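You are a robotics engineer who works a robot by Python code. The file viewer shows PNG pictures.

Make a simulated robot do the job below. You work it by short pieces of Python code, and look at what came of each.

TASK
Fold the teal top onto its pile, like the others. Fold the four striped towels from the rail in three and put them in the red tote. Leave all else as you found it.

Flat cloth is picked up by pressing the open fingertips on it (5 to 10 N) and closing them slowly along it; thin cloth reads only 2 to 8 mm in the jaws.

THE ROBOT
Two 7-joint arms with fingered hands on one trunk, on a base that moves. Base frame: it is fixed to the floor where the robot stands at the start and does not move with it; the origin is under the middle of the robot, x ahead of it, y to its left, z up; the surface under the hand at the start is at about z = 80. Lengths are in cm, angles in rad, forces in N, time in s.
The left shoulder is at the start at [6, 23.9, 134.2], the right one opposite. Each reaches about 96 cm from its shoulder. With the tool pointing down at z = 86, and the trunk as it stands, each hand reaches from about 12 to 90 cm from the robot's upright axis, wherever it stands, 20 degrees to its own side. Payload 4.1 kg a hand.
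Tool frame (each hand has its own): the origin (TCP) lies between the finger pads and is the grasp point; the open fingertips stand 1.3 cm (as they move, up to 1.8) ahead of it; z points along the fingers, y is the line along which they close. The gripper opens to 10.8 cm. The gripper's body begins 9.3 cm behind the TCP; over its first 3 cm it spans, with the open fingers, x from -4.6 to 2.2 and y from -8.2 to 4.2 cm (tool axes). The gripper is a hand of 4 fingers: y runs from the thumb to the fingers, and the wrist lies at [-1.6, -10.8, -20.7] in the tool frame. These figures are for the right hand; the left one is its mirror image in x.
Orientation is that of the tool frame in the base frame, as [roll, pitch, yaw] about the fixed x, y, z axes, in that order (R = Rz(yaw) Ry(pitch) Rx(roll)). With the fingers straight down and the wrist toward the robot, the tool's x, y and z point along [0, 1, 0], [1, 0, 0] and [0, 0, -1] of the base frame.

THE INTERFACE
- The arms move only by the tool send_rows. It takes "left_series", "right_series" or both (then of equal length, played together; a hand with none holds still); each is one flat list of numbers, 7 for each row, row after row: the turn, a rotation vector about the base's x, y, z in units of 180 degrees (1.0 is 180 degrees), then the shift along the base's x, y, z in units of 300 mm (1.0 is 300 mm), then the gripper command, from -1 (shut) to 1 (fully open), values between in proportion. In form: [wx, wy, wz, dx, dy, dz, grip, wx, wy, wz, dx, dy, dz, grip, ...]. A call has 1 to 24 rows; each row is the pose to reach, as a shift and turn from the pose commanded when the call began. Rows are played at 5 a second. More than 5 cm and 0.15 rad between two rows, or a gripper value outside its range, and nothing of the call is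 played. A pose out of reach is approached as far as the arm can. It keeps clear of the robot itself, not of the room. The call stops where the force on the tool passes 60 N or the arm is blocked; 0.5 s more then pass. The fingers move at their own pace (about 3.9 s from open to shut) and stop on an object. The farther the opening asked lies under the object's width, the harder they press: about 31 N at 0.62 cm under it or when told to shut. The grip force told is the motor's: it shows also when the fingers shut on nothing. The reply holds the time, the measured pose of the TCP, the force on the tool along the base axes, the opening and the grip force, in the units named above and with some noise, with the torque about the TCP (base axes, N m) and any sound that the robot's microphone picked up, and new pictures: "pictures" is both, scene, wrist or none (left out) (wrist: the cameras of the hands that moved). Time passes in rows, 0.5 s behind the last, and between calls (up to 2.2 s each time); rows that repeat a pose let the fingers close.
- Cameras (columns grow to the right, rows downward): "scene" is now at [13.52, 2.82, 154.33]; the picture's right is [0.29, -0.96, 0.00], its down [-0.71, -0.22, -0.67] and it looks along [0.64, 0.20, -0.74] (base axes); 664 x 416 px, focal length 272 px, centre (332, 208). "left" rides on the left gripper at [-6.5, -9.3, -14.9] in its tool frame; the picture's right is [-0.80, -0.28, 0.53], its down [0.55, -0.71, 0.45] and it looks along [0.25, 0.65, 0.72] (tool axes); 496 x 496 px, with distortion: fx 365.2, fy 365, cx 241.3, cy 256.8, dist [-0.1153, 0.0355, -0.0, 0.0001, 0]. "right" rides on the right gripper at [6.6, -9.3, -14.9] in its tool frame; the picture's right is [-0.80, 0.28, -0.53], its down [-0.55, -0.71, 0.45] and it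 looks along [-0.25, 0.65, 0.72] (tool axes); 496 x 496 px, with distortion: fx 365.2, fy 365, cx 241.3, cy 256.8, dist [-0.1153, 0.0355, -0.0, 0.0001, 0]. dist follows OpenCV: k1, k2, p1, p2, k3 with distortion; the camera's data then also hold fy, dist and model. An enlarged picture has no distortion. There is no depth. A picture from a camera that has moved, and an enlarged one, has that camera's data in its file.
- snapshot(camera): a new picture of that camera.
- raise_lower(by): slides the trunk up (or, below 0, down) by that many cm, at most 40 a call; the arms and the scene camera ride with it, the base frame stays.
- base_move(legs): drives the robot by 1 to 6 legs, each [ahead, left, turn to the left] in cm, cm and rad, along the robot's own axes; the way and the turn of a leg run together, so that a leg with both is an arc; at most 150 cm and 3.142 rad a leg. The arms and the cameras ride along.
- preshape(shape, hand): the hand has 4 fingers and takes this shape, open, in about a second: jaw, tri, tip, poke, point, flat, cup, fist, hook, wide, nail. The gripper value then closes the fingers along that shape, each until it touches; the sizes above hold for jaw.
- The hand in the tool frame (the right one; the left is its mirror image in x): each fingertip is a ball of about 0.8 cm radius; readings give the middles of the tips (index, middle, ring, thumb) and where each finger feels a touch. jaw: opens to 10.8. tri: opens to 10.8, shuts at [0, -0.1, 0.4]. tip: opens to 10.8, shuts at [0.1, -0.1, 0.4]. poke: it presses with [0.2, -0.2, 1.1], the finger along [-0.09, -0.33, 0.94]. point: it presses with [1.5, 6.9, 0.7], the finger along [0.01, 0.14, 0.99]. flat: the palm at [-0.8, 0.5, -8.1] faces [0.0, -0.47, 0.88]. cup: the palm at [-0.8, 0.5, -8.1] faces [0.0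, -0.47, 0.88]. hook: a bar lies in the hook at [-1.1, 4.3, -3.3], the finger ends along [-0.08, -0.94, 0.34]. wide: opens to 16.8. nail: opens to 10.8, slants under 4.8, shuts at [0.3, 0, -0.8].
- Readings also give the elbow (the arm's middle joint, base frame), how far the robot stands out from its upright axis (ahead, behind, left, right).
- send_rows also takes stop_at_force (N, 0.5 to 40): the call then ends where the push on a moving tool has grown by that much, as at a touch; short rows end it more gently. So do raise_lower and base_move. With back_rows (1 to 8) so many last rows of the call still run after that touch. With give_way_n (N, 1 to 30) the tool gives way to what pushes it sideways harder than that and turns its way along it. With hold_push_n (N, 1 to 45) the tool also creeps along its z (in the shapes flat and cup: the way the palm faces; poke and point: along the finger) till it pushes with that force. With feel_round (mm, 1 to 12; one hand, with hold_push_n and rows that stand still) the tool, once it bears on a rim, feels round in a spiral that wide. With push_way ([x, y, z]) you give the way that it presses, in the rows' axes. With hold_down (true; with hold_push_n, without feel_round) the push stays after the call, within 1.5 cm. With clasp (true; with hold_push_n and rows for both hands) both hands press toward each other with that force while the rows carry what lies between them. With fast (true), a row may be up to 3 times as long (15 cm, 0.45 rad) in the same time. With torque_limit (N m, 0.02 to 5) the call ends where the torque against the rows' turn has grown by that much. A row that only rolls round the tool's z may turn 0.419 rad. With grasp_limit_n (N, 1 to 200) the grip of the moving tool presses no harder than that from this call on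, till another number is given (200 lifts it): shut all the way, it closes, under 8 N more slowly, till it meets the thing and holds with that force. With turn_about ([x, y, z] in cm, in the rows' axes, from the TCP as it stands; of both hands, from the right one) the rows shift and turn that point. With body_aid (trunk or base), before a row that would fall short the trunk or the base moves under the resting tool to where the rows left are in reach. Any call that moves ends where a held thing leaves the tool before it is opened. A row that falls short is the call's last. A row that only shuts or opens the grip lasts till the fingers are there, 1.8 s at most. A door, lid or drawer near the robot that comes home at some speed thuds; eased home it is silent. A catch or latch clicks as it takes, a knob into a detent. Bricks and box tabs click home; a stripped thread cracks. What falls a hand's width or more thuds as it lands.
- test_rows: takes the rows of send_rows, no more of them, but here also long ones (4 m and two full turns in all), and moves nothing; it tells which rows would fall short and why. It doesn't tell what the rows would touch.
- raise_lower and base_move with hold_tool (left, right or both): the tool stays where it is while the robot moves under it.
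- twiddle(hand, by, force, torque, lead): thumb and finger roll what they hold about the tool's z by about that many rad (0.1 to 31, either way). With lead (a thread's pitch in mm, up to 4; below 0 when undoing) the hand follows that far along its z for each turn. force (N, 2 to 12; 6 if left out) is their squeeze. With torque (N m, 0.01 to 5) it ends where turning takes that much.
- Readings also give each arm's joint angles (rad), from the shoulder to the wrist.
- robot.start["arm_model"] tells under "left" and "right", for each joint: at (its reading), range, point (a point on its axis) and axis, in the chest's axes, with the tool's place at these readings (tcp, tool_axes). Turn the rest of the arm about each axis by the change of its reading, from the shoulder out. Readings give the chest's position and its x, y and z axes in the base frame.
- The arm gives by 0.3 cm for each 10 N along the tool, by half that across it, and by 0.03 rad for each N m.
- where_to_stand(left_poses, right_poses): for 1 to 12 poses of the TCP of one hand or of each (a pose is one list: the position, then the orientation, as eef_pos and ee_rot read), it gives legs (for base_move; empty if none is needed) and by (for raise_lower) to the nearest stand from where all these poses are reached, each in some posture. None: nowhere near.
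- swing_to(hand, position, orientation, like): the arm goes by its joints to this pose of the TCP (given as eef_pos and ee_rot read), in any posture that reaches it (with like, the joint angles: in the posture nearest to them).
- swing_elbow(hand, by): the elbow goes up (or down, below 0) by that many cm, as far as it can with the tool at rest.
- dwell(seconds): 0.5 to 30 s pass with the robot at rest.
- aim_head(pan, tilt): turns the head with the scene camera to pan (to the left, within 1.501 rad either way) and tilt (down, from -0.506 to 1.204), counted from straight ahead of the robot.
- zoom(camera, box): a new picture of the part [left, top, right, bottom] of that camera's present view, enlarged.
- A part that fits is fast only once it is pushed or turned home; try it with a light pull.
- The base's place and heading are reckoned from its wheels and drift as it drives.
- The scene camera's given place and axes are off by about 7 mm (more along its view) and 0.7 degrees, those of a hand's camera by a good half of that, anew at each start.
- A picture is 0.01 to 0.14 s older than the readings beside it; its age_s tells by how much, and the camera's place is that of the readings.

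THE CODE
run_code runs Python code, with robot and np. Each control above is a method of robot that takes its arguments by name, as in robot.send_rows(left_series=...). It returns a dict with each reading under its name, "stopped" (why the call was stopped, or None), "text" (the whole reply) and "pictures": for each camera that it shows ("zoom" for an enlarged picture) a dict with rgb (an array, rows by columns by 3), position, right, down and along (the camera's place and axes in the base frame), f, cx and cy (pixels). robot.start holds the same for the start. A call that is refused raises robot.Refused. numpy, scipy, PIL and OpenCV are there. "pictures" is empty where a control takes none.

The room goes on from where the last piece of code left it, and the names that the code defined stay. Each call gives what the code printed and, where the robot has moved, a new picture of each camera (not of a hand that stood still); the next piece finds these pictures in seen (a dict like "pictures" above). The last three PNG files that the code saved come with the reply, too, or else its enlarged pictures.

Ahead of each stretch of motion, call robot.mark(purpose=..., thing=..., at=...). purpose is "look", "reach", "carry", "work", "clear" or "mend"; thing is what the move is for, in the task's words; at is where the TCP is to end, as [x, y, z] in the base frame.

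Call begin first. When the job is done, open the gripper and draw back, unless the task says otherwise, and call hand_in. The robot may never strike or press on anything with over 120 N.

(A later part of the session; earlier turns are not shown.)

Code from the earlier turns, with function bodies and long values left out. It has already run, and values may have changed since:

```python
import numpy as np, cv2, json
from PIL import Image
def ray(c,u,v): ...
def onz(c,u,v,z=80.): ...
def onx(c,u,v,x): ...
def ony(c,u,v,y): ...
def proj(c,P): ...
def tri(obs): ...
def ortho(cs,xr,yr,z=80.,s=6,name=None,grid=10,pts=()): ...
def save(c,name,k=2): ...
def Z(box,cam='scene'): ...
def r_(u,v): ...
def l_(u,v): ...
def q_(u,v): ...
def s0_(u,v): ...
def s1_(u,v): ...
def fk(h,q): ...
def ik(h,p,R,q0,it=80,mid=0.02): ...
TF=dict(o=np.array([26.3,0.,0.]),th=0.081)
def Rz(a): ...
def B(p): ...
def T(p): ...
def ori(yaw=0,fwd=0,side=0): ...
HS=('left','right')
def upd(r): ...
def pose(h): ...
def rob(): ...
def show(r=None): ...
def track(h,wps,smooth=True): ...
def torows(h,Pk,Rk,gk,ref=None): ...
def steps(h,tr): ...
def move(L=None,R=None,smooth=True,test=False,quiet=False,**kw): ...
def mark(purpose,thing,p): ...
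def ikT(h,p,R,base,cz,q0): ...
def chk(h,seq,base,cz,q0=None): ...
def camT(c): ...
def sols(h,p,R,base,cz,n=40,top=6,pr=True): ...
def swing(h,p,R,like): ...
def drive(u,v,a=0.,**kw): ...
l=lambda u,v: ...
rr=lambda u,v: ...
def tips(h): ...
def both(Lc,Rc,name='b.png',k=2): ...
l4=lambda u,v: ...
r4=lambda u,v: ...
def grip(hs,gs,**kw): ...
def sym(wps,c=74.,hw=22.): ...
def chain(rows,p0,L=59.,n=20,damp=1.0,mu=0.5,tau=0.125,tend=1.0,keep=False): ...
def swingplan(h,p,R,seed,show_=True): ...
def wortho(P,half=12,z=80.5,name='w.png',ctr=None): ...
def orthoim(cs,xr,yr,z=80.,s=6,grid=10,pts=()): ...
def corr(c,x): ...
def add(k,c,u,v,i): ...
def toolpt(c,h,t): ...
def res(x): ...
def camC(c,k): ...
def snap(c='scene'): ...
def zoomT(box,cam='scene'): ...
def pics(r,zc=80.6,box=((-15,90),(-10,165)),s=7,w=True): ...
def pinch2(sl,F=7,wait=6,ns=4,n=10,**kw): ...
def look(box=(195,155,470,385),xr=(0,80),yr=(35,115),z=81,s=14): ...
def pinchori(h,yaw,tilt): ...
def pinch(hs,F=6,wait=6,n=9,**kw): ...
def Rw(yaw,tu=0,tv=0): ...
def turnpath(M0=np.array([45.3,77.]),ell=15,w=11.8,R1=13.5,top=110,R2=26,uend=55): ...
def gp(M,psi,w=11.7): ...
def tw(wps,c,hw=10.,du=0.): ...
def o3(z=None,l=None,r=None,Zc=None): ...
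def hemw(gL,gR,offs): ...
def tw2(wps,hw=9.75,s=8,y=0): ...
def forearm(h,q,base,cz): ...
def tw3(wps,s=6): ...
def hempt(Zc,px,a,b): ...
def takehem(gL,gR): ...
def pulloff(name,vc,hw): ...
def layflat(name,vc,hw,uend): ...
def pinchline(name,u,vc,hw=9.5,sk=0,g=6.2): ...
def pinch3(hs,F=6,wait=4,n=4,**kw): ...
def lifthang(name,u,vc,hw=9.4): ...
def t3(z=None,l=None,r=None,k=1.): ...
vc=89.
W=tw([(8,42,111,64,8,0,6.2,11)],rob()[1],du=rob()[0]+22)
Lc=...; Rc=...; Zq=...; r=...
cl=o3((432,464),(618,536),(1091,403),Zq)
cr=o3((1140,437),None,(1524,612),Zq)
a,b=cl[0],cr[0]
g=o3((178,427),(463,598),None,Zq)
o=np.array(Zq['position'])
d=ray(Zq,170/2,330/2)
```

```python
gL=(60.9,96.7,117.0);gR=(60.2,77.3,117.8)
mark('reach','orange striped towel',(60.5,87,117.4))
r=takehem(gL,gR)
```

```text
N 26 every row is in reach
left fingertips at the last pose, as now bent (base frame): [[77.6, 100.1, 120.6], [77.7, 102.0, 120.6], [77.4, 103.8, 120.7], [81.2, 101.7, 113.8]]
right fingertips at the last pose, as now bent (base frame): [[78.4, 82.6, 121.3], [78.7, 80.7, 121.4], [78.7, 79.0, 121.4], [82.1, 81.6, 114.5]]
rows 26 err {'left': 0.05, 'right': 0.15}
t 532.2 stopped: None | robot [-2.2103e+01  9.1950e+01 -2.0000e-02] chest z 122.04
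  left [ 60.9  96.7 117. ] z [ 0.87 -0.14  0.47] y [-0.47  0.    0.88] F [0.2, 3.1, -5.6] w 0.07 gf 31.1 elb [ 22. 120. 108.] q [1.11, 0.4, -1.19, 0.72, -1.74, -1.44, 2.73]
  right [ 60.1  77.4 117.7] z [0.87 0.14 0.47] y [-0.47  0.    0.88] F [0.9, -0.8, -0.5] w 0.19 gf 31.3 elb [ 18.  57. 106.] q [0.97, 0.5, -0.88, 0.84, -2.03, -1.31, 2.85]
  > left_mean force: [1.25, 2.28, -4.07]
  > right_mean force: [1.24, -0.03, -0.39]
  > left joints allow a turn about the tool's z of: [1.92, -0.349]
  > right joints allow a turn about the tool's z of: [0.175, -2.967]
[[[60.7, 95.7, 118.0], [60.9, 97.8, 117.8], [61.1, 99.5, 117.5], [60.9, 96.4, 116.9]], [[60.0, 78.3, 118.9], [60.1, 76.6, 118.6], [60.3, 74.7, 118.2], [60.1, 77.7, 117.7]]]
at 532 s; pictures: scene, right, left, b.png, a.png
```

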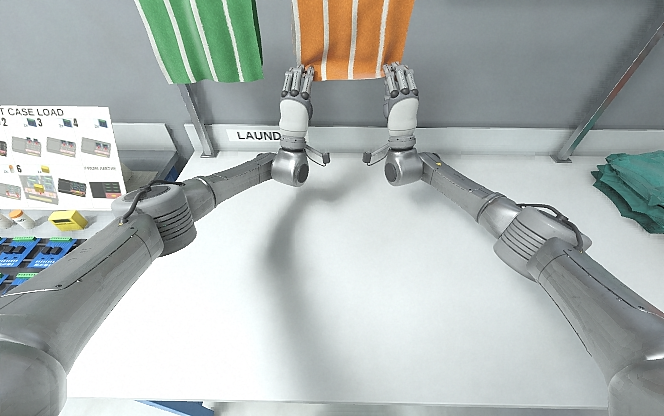

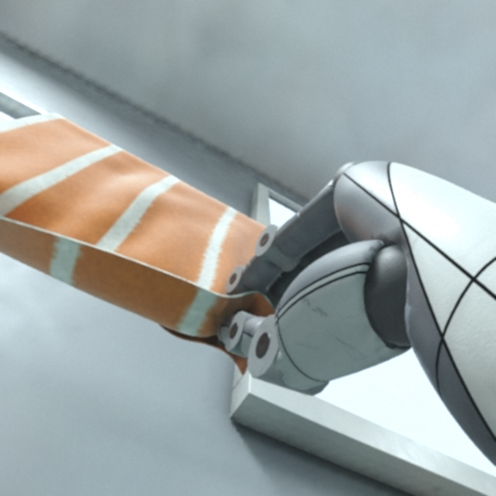

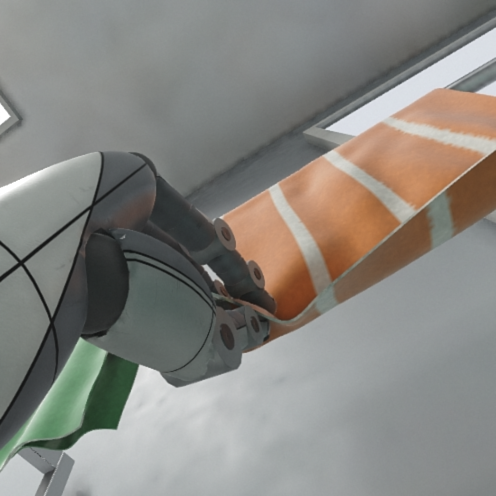

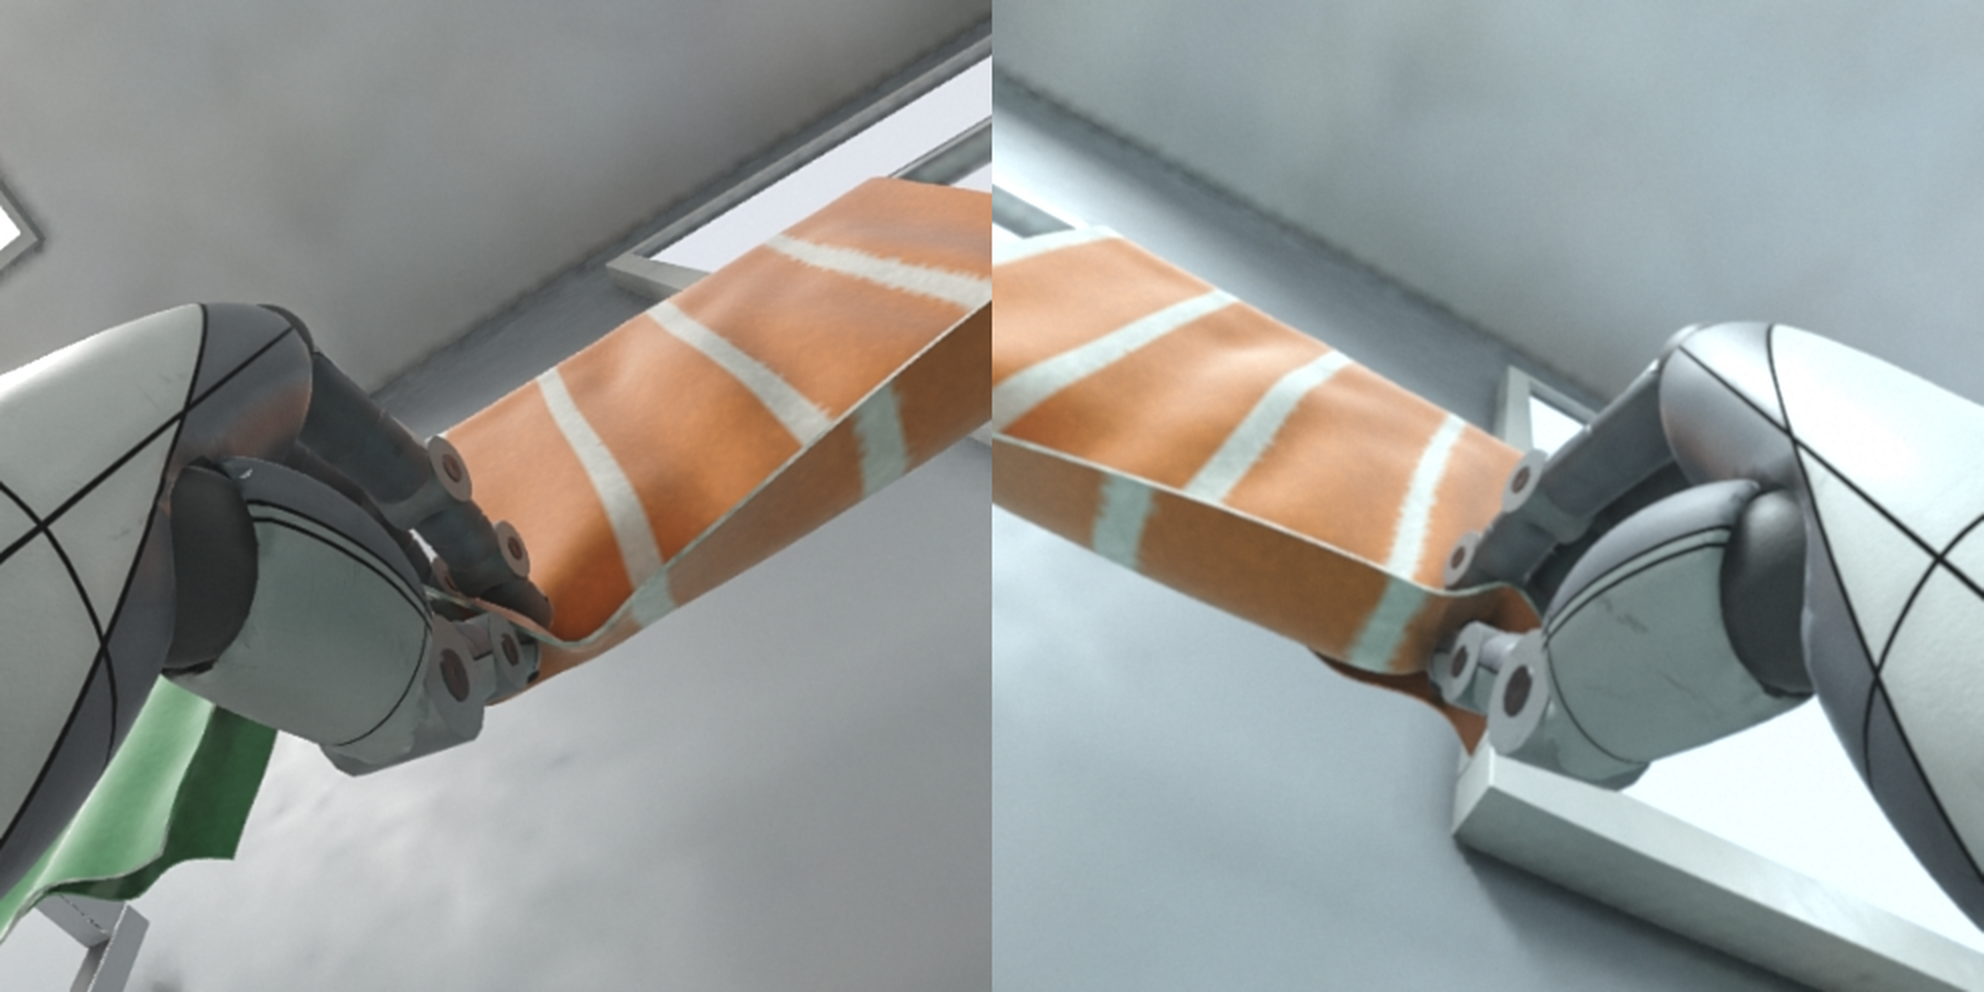

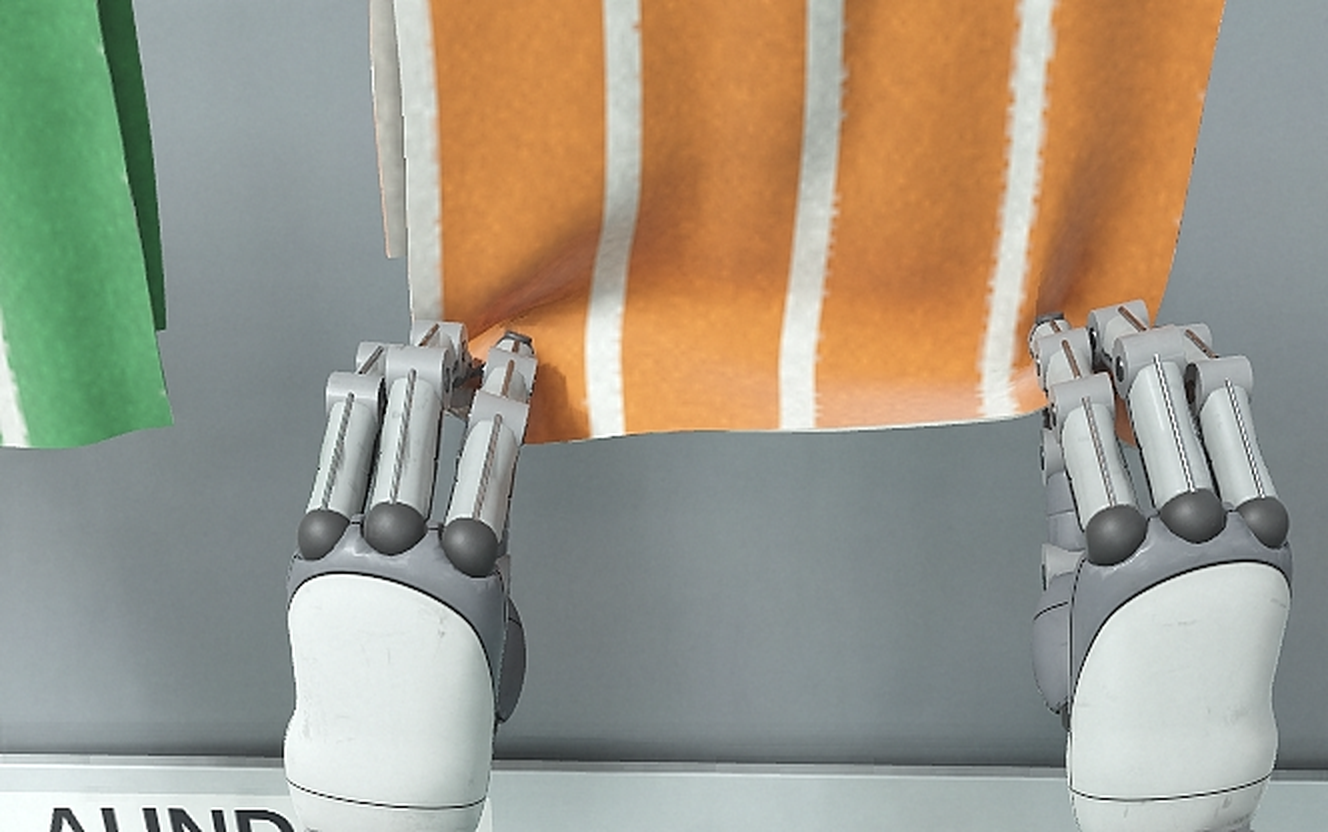

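```python
vc=87.5;hw=9.7
r=pulloff('orange striped towel',vc,hw)
if r: P=pics(r,box=None);save(zoomT((220,40,444,300)),'a.png')
```

```text
t 534.8 stopped: None | robot [-4.3542e+01  9.1965e+01  4.0000e-03] chest z 122.04
  left [ 39.2  98.6 116.9] z [ 0.88 -0.12  0.47] y [-0.47 -0.01  0.88] F [0.9, 2.3, -2.1] w 0.0 gf 30.9 elb [  0. 121. 108.] q [1.11, 0.4, -1.19, 0.72, -1.74, -1.44, 2.73]
  right [ 38.9  79.3 117.7] z [0.87 0.16 0.47] y [-0.47 -0.01  0.88] F [1.5, -0.3, 0.3] w 0.19 gf 31.0 elb [ -2.  58. 106.] q [0.97, 0.5, -0.88, 0.84, -2.03, -1.31, 2.85]
N 25 every row is in reach
left fingertips at the last pose, as now bent (base frame): [[71.9, 100.0, 124.8], [71.7, 102.1, 124.5], [71.4, 103.9, 124.1], [71.2, 100.8, 124.0]]
right fingertips at the last pose, as now bent (base frame): [[73.3, 82.8, 125.0], [73.5, 81.0, 124.7], [73.5, 79.2, 124.3], [72.7, 82.1, 124.1]]
rows 25 err {'left': 0.15, 'right': 0.07}
t 541.7 stopped: None | robot [-4.3532e+01  9.1964e+01  4.0000e-03] chest z 122.07
  left [ 53.1  97.3 123.9] z [ 0.94 -0.14 -0.3 ] y [0.31 0.   0.95] F [-0.3, 2.2, -3.1] w 0.0 gf 30.9 elb [  3. 120. 116.] q [1.29, 0.42, -0.98, 0.8, -1.01, -0.55, 2.21]
  right [ 53.1  77.8 124. ] z [ 0.94  0.14 -0.3 ] y [0.31 0.   0.95] F [2.0, -0.7, -1.0] w 0.0 gf 31.0 elb [  1.  60. 111.] q [1.12, 0.47, -0.58, 0.88, -1.26, -0.32, 2.14]
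  > left joints allow a turn about the tool's z of: [0.698, -1.745]
  > right joints allow a turn about the tool's z of: [2.443, -0.349]
at 542 s; pictures: scene, right, left, b.png, a.png
```

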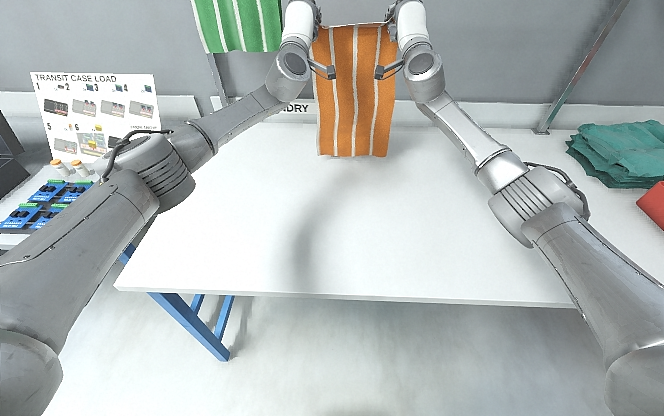

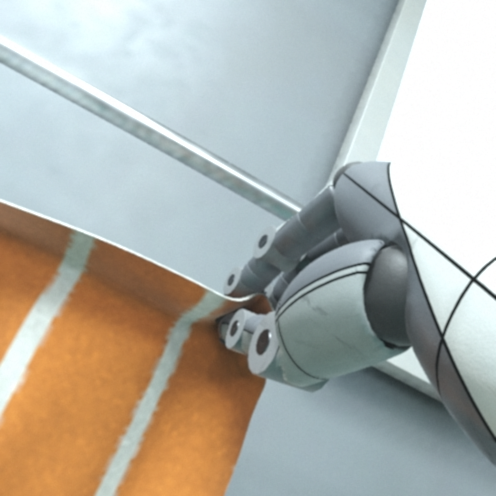

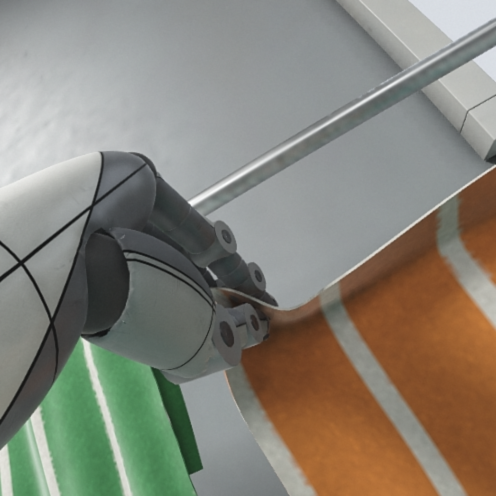

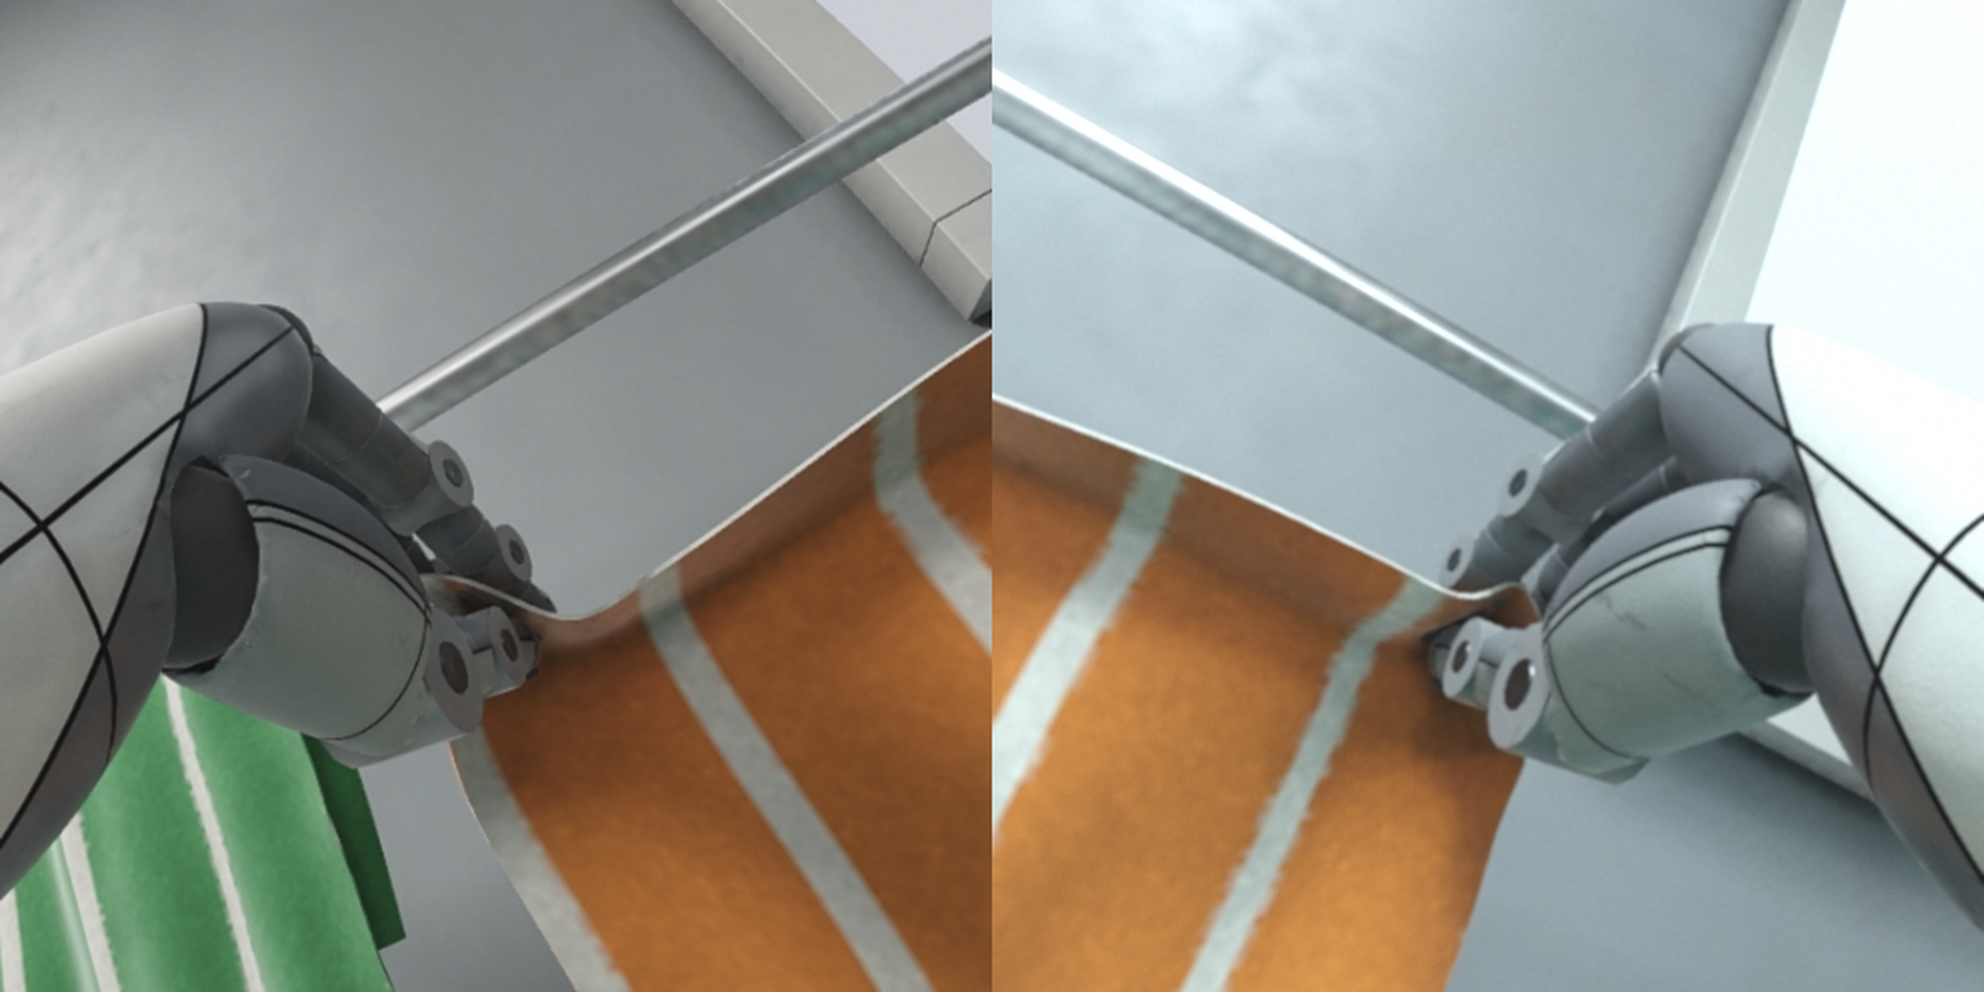

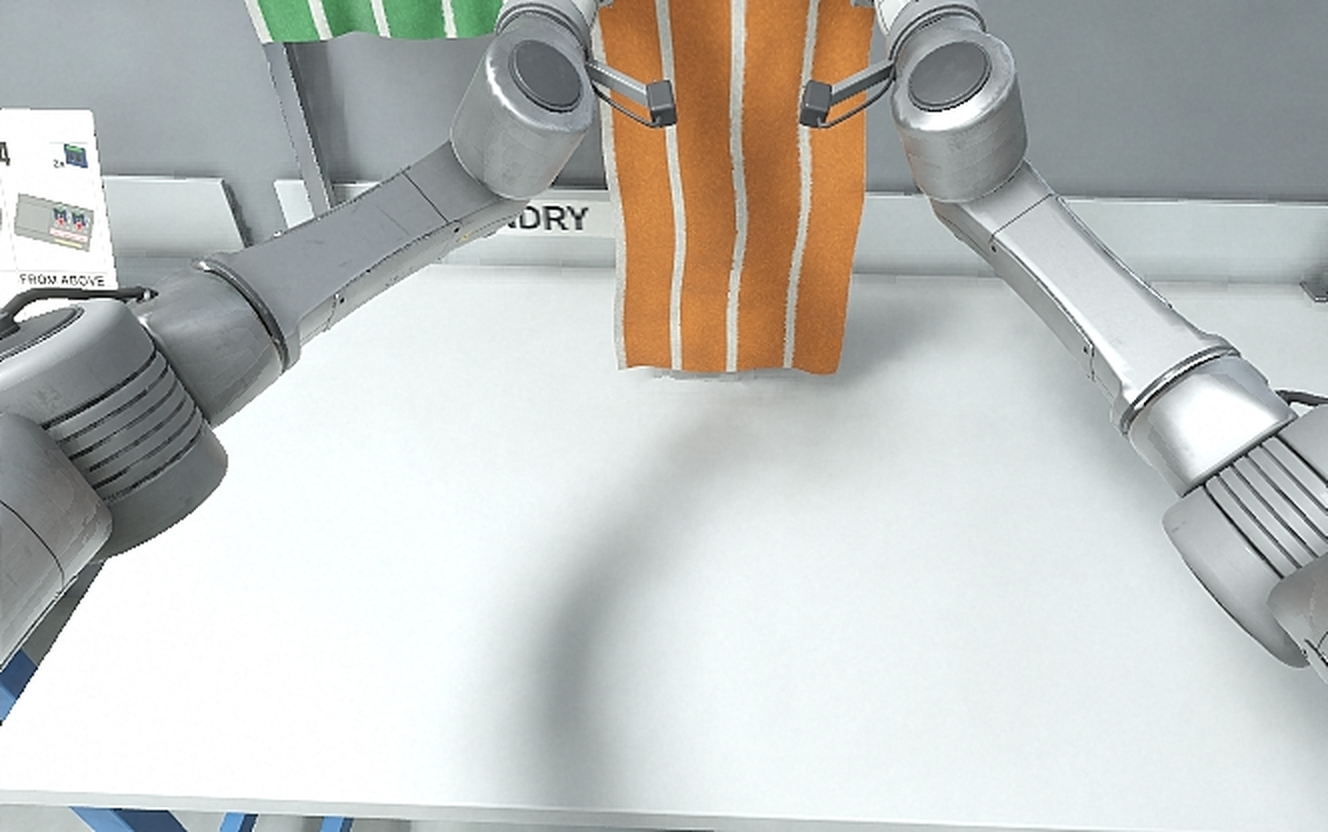

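```python
S=snap();Image.fromarray(orthoim([S],(-15,75),(20,160),z=80.05,s=8,grid=5)).save('o.png')
im=S['rgb'].astype(float).mean(2)
for x in (140,240,340,440,540):
    col=im[275:320,x];j=np.argmin(np.diff(col))+275+.5
    print(x,j,onz(S,x,j,80.05).round(1),col[int(j)-275-4:int(j)-275+8].round())
```

```text
140 286.5 [  2.7 139.3  80. ] [254. 255. 255. 254. 255. 225. 227. 228. 229. 230. 205. 209.]
240 295.5 [  0.7 114.2  80. ] [213. 220. 220. 228. 204. 140. 156. 158. 159. 160. 164. 168.]
340 294.5 [ 1.3 90.1 80. ] [241. 240. 240. 247. 235. 180. 190. 193. 198. 154. 136. 146.]
440 302.5 [-0.3 66.3 80. ] [224. 199. 205. 205. 220. 142. 125. 135. 137. 136. 136. 137.]
540 306.5 [-1.  42.9 80. ] [197. 187. 190. 191. 211. 112. 111. 115. 111. 109. 112. 114.]
at 545 s; pictures: o.png
```

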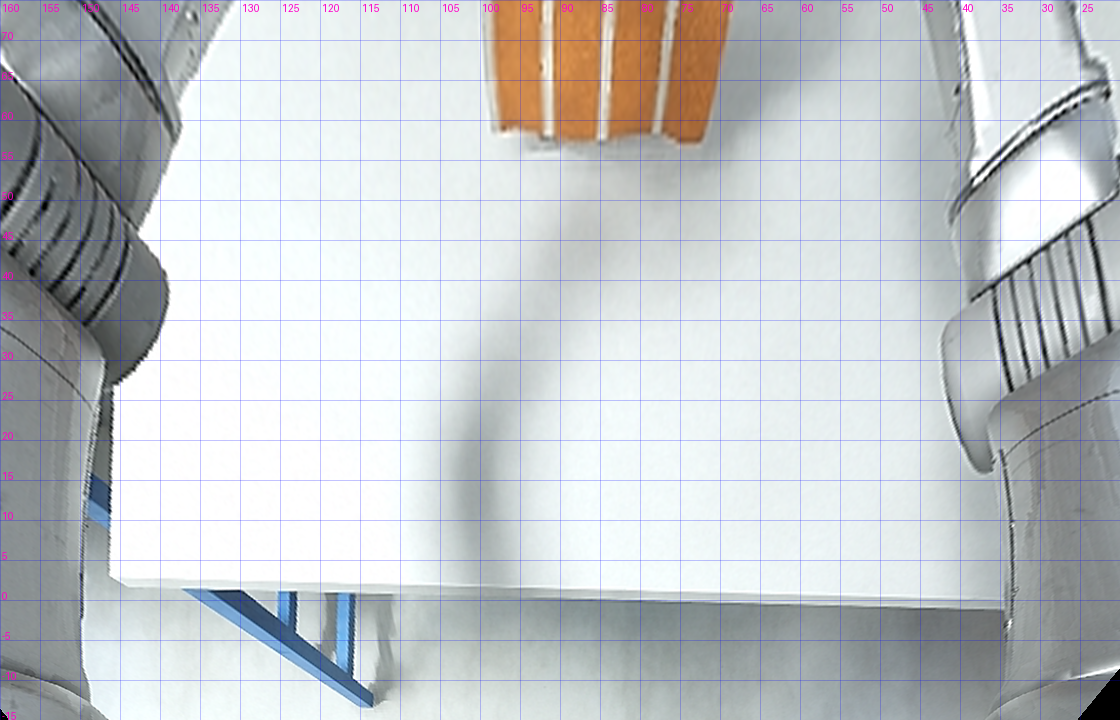

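```python
o_new=B((-1.25,-1.7,0));TF['o']=o_new;TF['th']-=0.028
print(rob(),pose('left')[0],pose('right')[0])
vc=round(float((pose('left')[0][1]+pose('right')[0][1])/2),1);print(vc)
r=layflat('orange striped towel',vc,hw,16.5)
if r:
    P=pics(r,box=None);Za=look((240,140,440,315),xr=(-5,60),yr=(vc-21,vc+22),z=80.4,s=16)
```

```text
[-4.48874764e+01  9.24432944e+01  3.20000000e-02] [ 51.5713088  100.43459297 123.91      ] [ 52.05933676  80.94136777 123.99      ]
90.7
N 35 every row is in reach
left fingertips at the last pose, as now bent (base frame): [[37.2, 98.3, 88.6], [36.8, 100.4, 88.7], [36.2, 102.1, 88.9], [36.3, 99.0, 89.0]]
right fingertips at the last pose, as now bent (base frame): [[38.4, 80.9, 88.7], [38.2, 78.9, 88.8], [37.8, 77.3, 88.9], [37.5, 80.3, 89.0]]
rows 35 err {'left': 0.04, 'right': 0.03}
t 553.5 stopped: None | robot [-4.4887e+01  9.2443e+01  3.2000e-02] chest z 122.09
  left [ 16.5 100.4  89. ] z [ 0.1  -0.04 -0.99] y [ 1.   -0.01  0.1 ] F [-0.6, 1.7, -1.3] w 5.87 gf 0.0 elb [ -9. 134. 103.] q [0.83, 0.63, -1.13, 2.04, 0.28, -1.51, 1.4]
  right [16.5 81.  89. ] z [ 0.1   0.04 -0.99] y [0.99 0.   0.1 ] F [-1.5, -1.3, -1.3] w 5.9 gf 0.0 elb [-13.  50.  99.] q [0.62, 0.67, -0.91, 2.11, 0.23, -1.53, 1.23]
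  > left joints allow a turn about the tool's z of: [4.363, -0.698]
  > right joints allow a turn about the tool's z of: [0.698, -4.538]
at 554 s; pictures: scene, right, left, b.png, a.png, o.png
```

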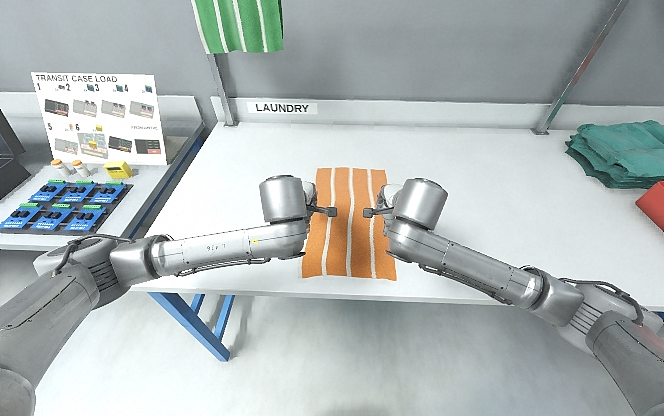

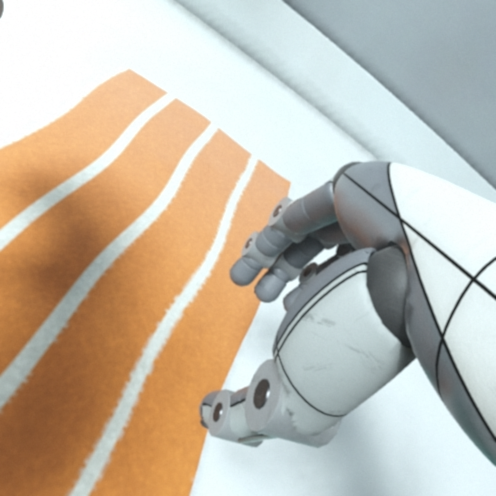

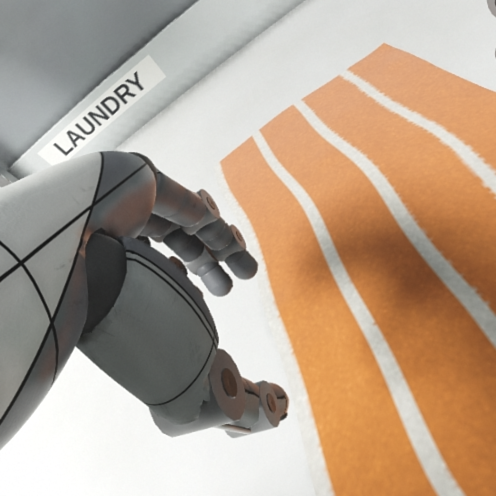

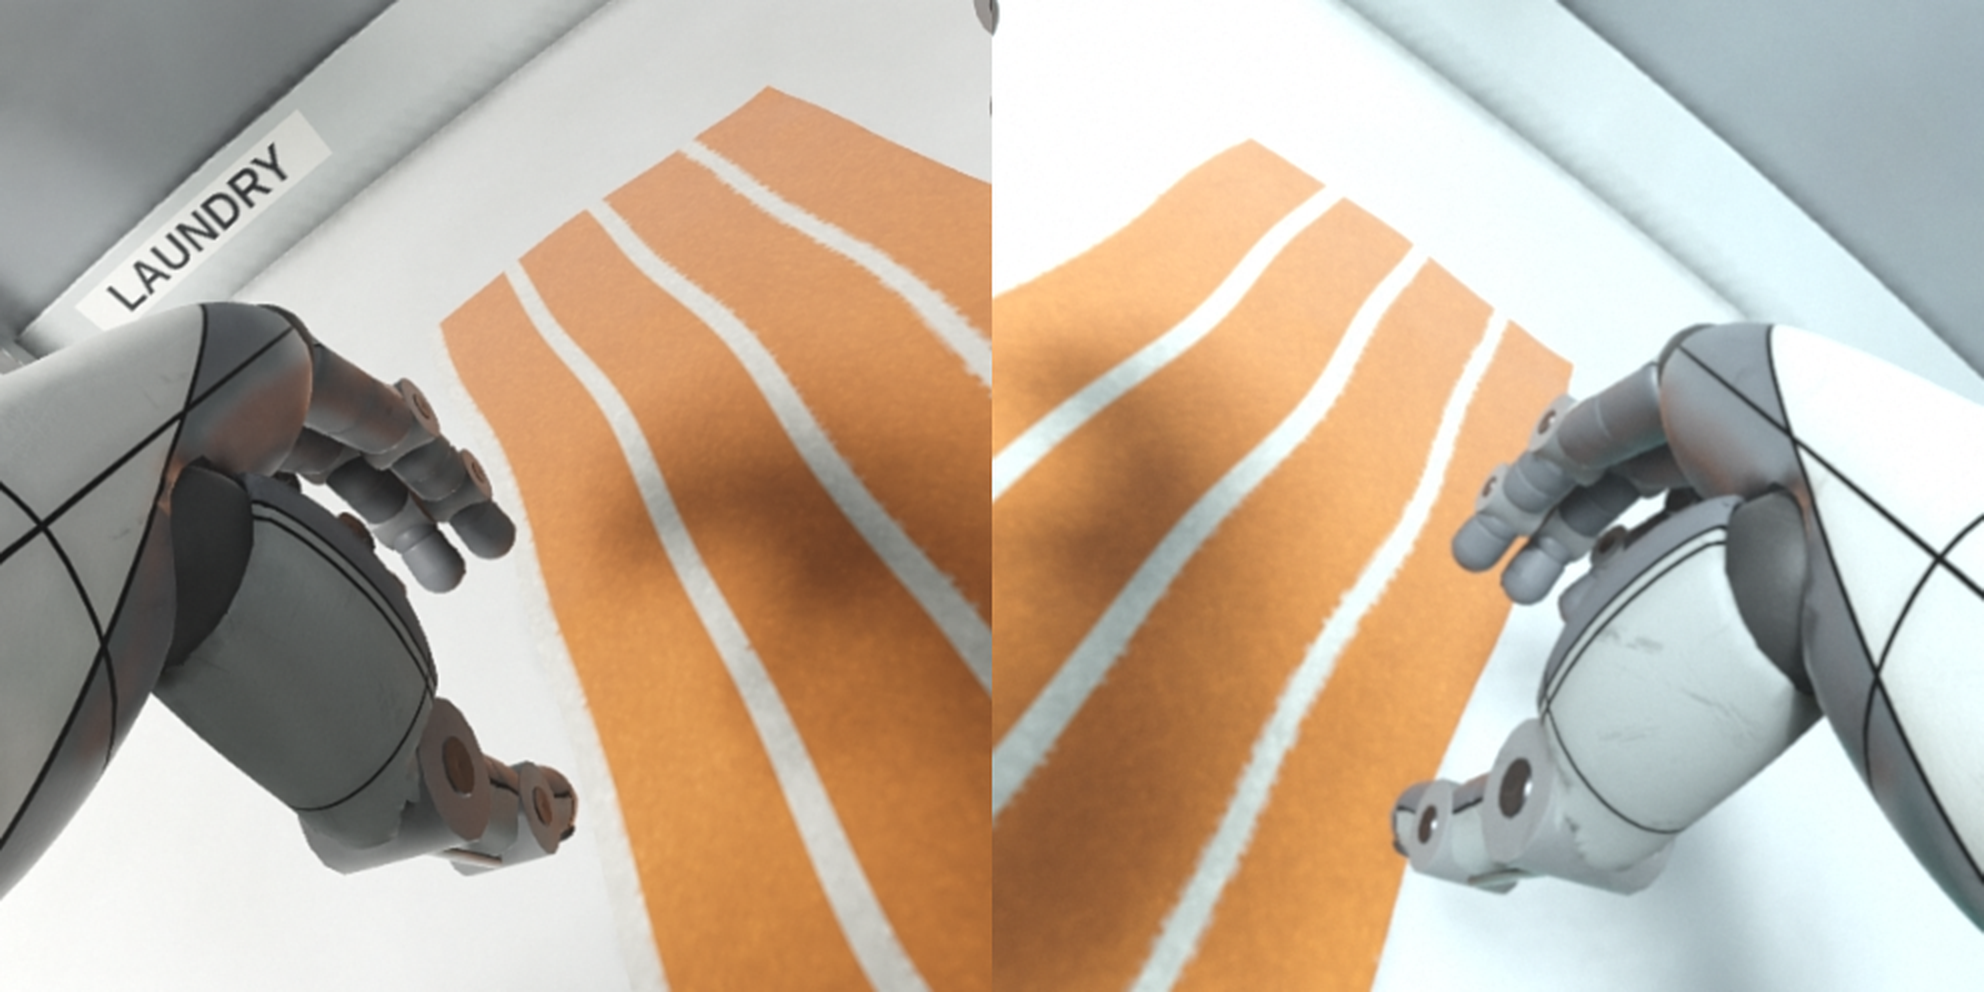

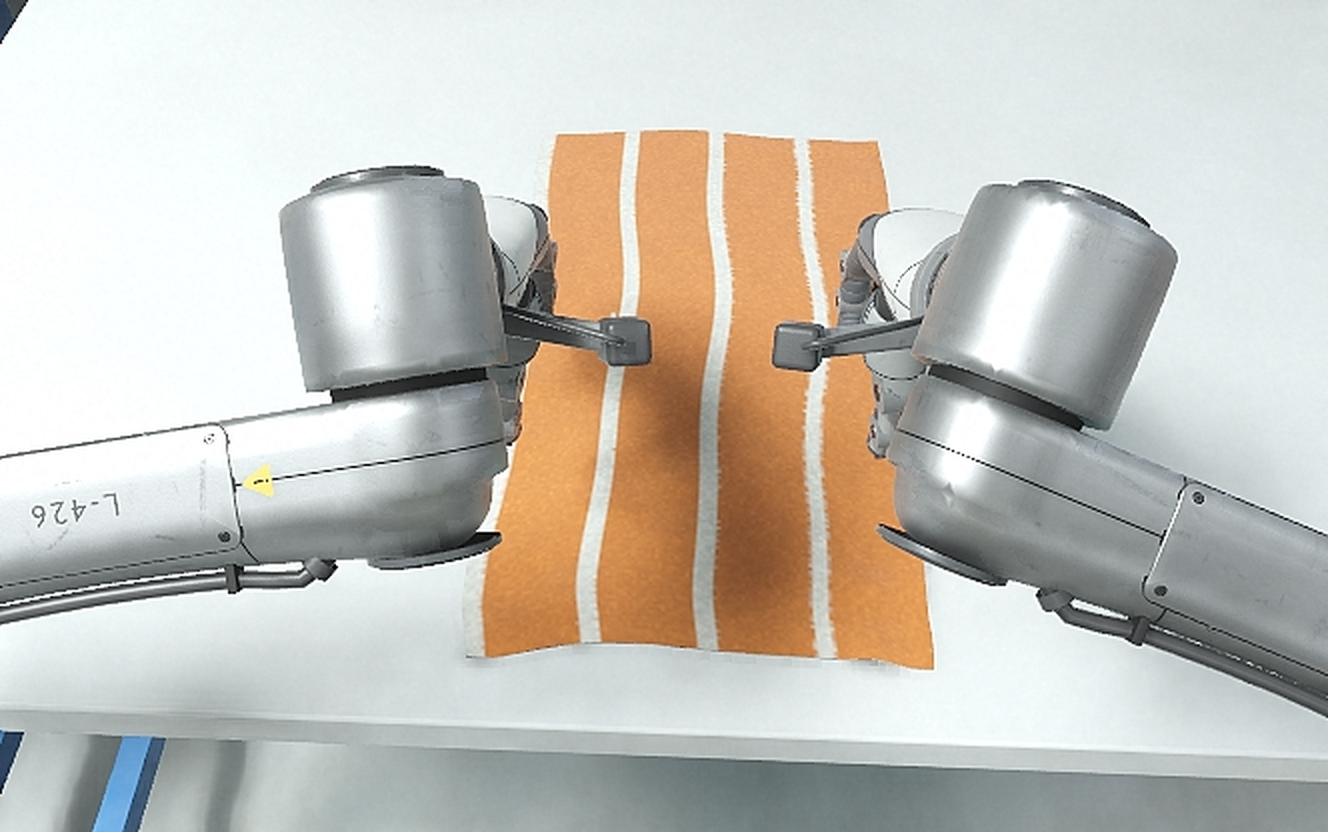

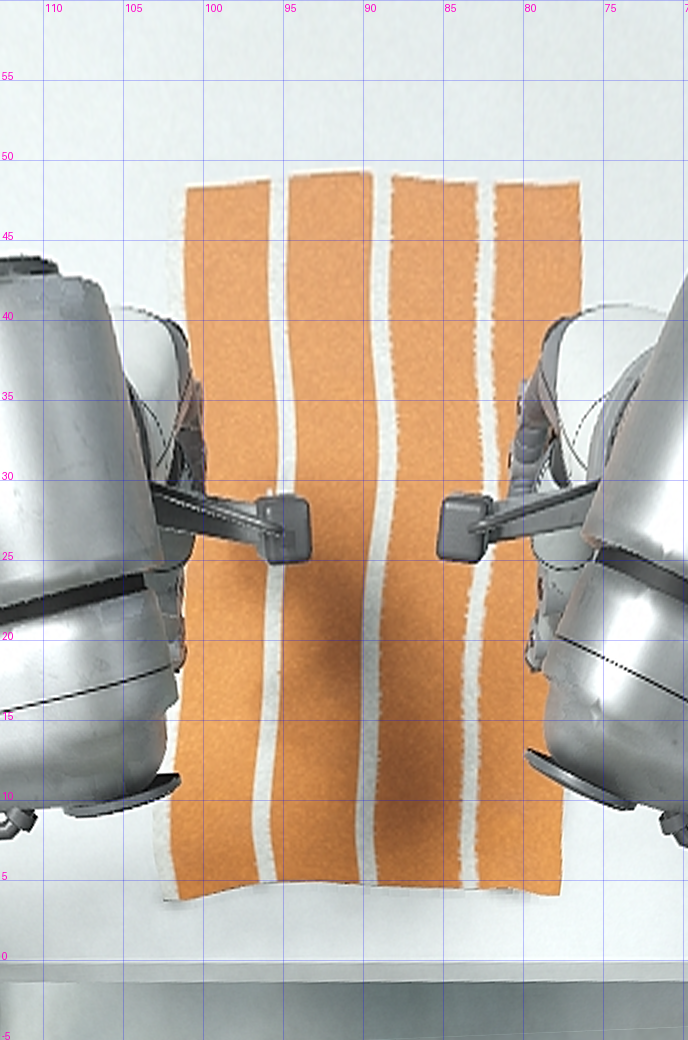

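```python
vc=89.8;up=18.4
mark('reach','orange striped towel',(up,vc,81.5))
W=tw2([(4,up,vc,82.5,0.6,6.0)],hw=9.5,s=0)
r=move(**W,test=True)
if 'every row' in r['text']:
    r=move(**W)
    r=pinch3(HS,F=6.5,wait=4,n=8,pictures='both');P=pics(r,box=None);print(r['text'][:600])
    Za=look((240,140,440,315),xr=(-5,60),yr=(vc-21,vc+22),z=80.4,s=16)
```

```text
N 4 every row is in reach
left fingertips at the last pose, as now bent (base frame): [[42.0, 97.6, 82.1], [41.9, 99.4, 82.1], [41.9, 101.3, 82.5], [34.6, 98.5, 82.1]]
right fingertips at the last pose, as now bent (base frame): [[43.0, 80.4, 82.2], [43.2, 78.6, 82.2], [43.3, 76.7, 82.6], [35.6, 78.7, 82.2]]
rows 4 err {'left': 0.02, 'right': 0.09}
t 554.8 stopped: None | robot [-4.4887e+01  9.2443e+01  3.2000e-02] chest z 122.11
  left [18.4 99.3 82.5] z [ 0.01 -0.   -1.  ] y [ 1.   -0.    0.01] F [0.2, 0.2, -1.2] w 5.88 gf 0.1 elb [ -9. 131. 101.] q [0.83, 0.55, -1.19, 1.83, 0.32, -1.42, 1.37]
  right [18.4 80.2 82.5] z [ 0.02 -0.   -1.  ] y [ 1.   -0.    0.02] F [0.1, -1.0, -0.5] w 5.92 gf 0.2 elb [-13.  51.  98.] q [0.62, 0.64, -0.95, 1.92, 0.26, -1.43, 1.2]
  > left joints allow a turn about the tool's z of: [4.014, -0.698]
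  > right joints allow a turn about the tool's z of: [0.524, -4.189]
t 560.5 stopped: None | robot [-4.4887e+01  9.2443e+01  3.2000e-02] chest z 122.11
  left [18.4 99.2 81.4] z [ 0.01 -0.   -1.  ] y [ 1.   -0.    0.01] F [0.6, -0.7, 6.7] w 0.0 gf 31.2 elb [ -9. 131. 101.] q [0.82, 0.54, -1.19, 1.8, 0.3, -1.39, 1.37]
  right [18.4 80.3 81.4] z [ 0.02 -0.   -1.  ] y [ 1.   -0.    0.02] F [-0.4, -1.2, 6.5] w 0.0 gf 31.0 elb [-13.  52.  97.] q [0.61, 0.63, -0.96, 1.9, 0.24, -1.4, 1.2]
  > left_mean force: [0.4, 0.45, 5.26]
  > right_mean force: [0.17, -0.86, 4.29]
  > left joints allow a turn about the tool's z of: [4.014, -0.698]
  > right joints allow a turn about the tool's z of: [0.524, -4.189]
[[[18.7, 98.1, 81.0], [18.5, 100.6, 81.2], [18.1, 102.0, 81.5], [17.6, 99.1, 81.3]], [[18.6, 81.1, 81.1], [18.8, 79.4, 80.9], [18.5, 77.6, 81.5], [17.0, 80.3, 81.0]]]
time: 560.5
left_eef_pos: [38.28, 98.21, 81.43]
left_ee_rot: [3.131, 0.002, 1.623]
left_ft_force: [0.6, -0.7, 6.7]
left_mean force: [0.4, 0.45, 5.26]
left_torque: [0.14, 0.06, -0.09]
left_grip_width: 0.0
left_grasp_force: 31.2
left_shape: jaw
left_fingertips: [[-1.08, 0.34, 0.48], [1.4, 0.09, 0.27], [2.81, -0.23, -0.03], [-0.1, -0.81, 0.14]]
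left_joint angles: [0.819, 0.538, -1.194, 1.805, 0.304, -1.391, 1.367]
left_elbow: [9.1, 128.2, 100.7]
right_eef_pos: [39.31, 79.32, 81.45]
right_ee_rot: [3.122, 0.0, 1.621]
right_ft_force: [-0.4, -1.2, 6.5]
right_mean force: [0.17, -0.86, 4.29]
right_torq
at 561 s; pictures: scene, right, left, b.png, a.png, o.png
```

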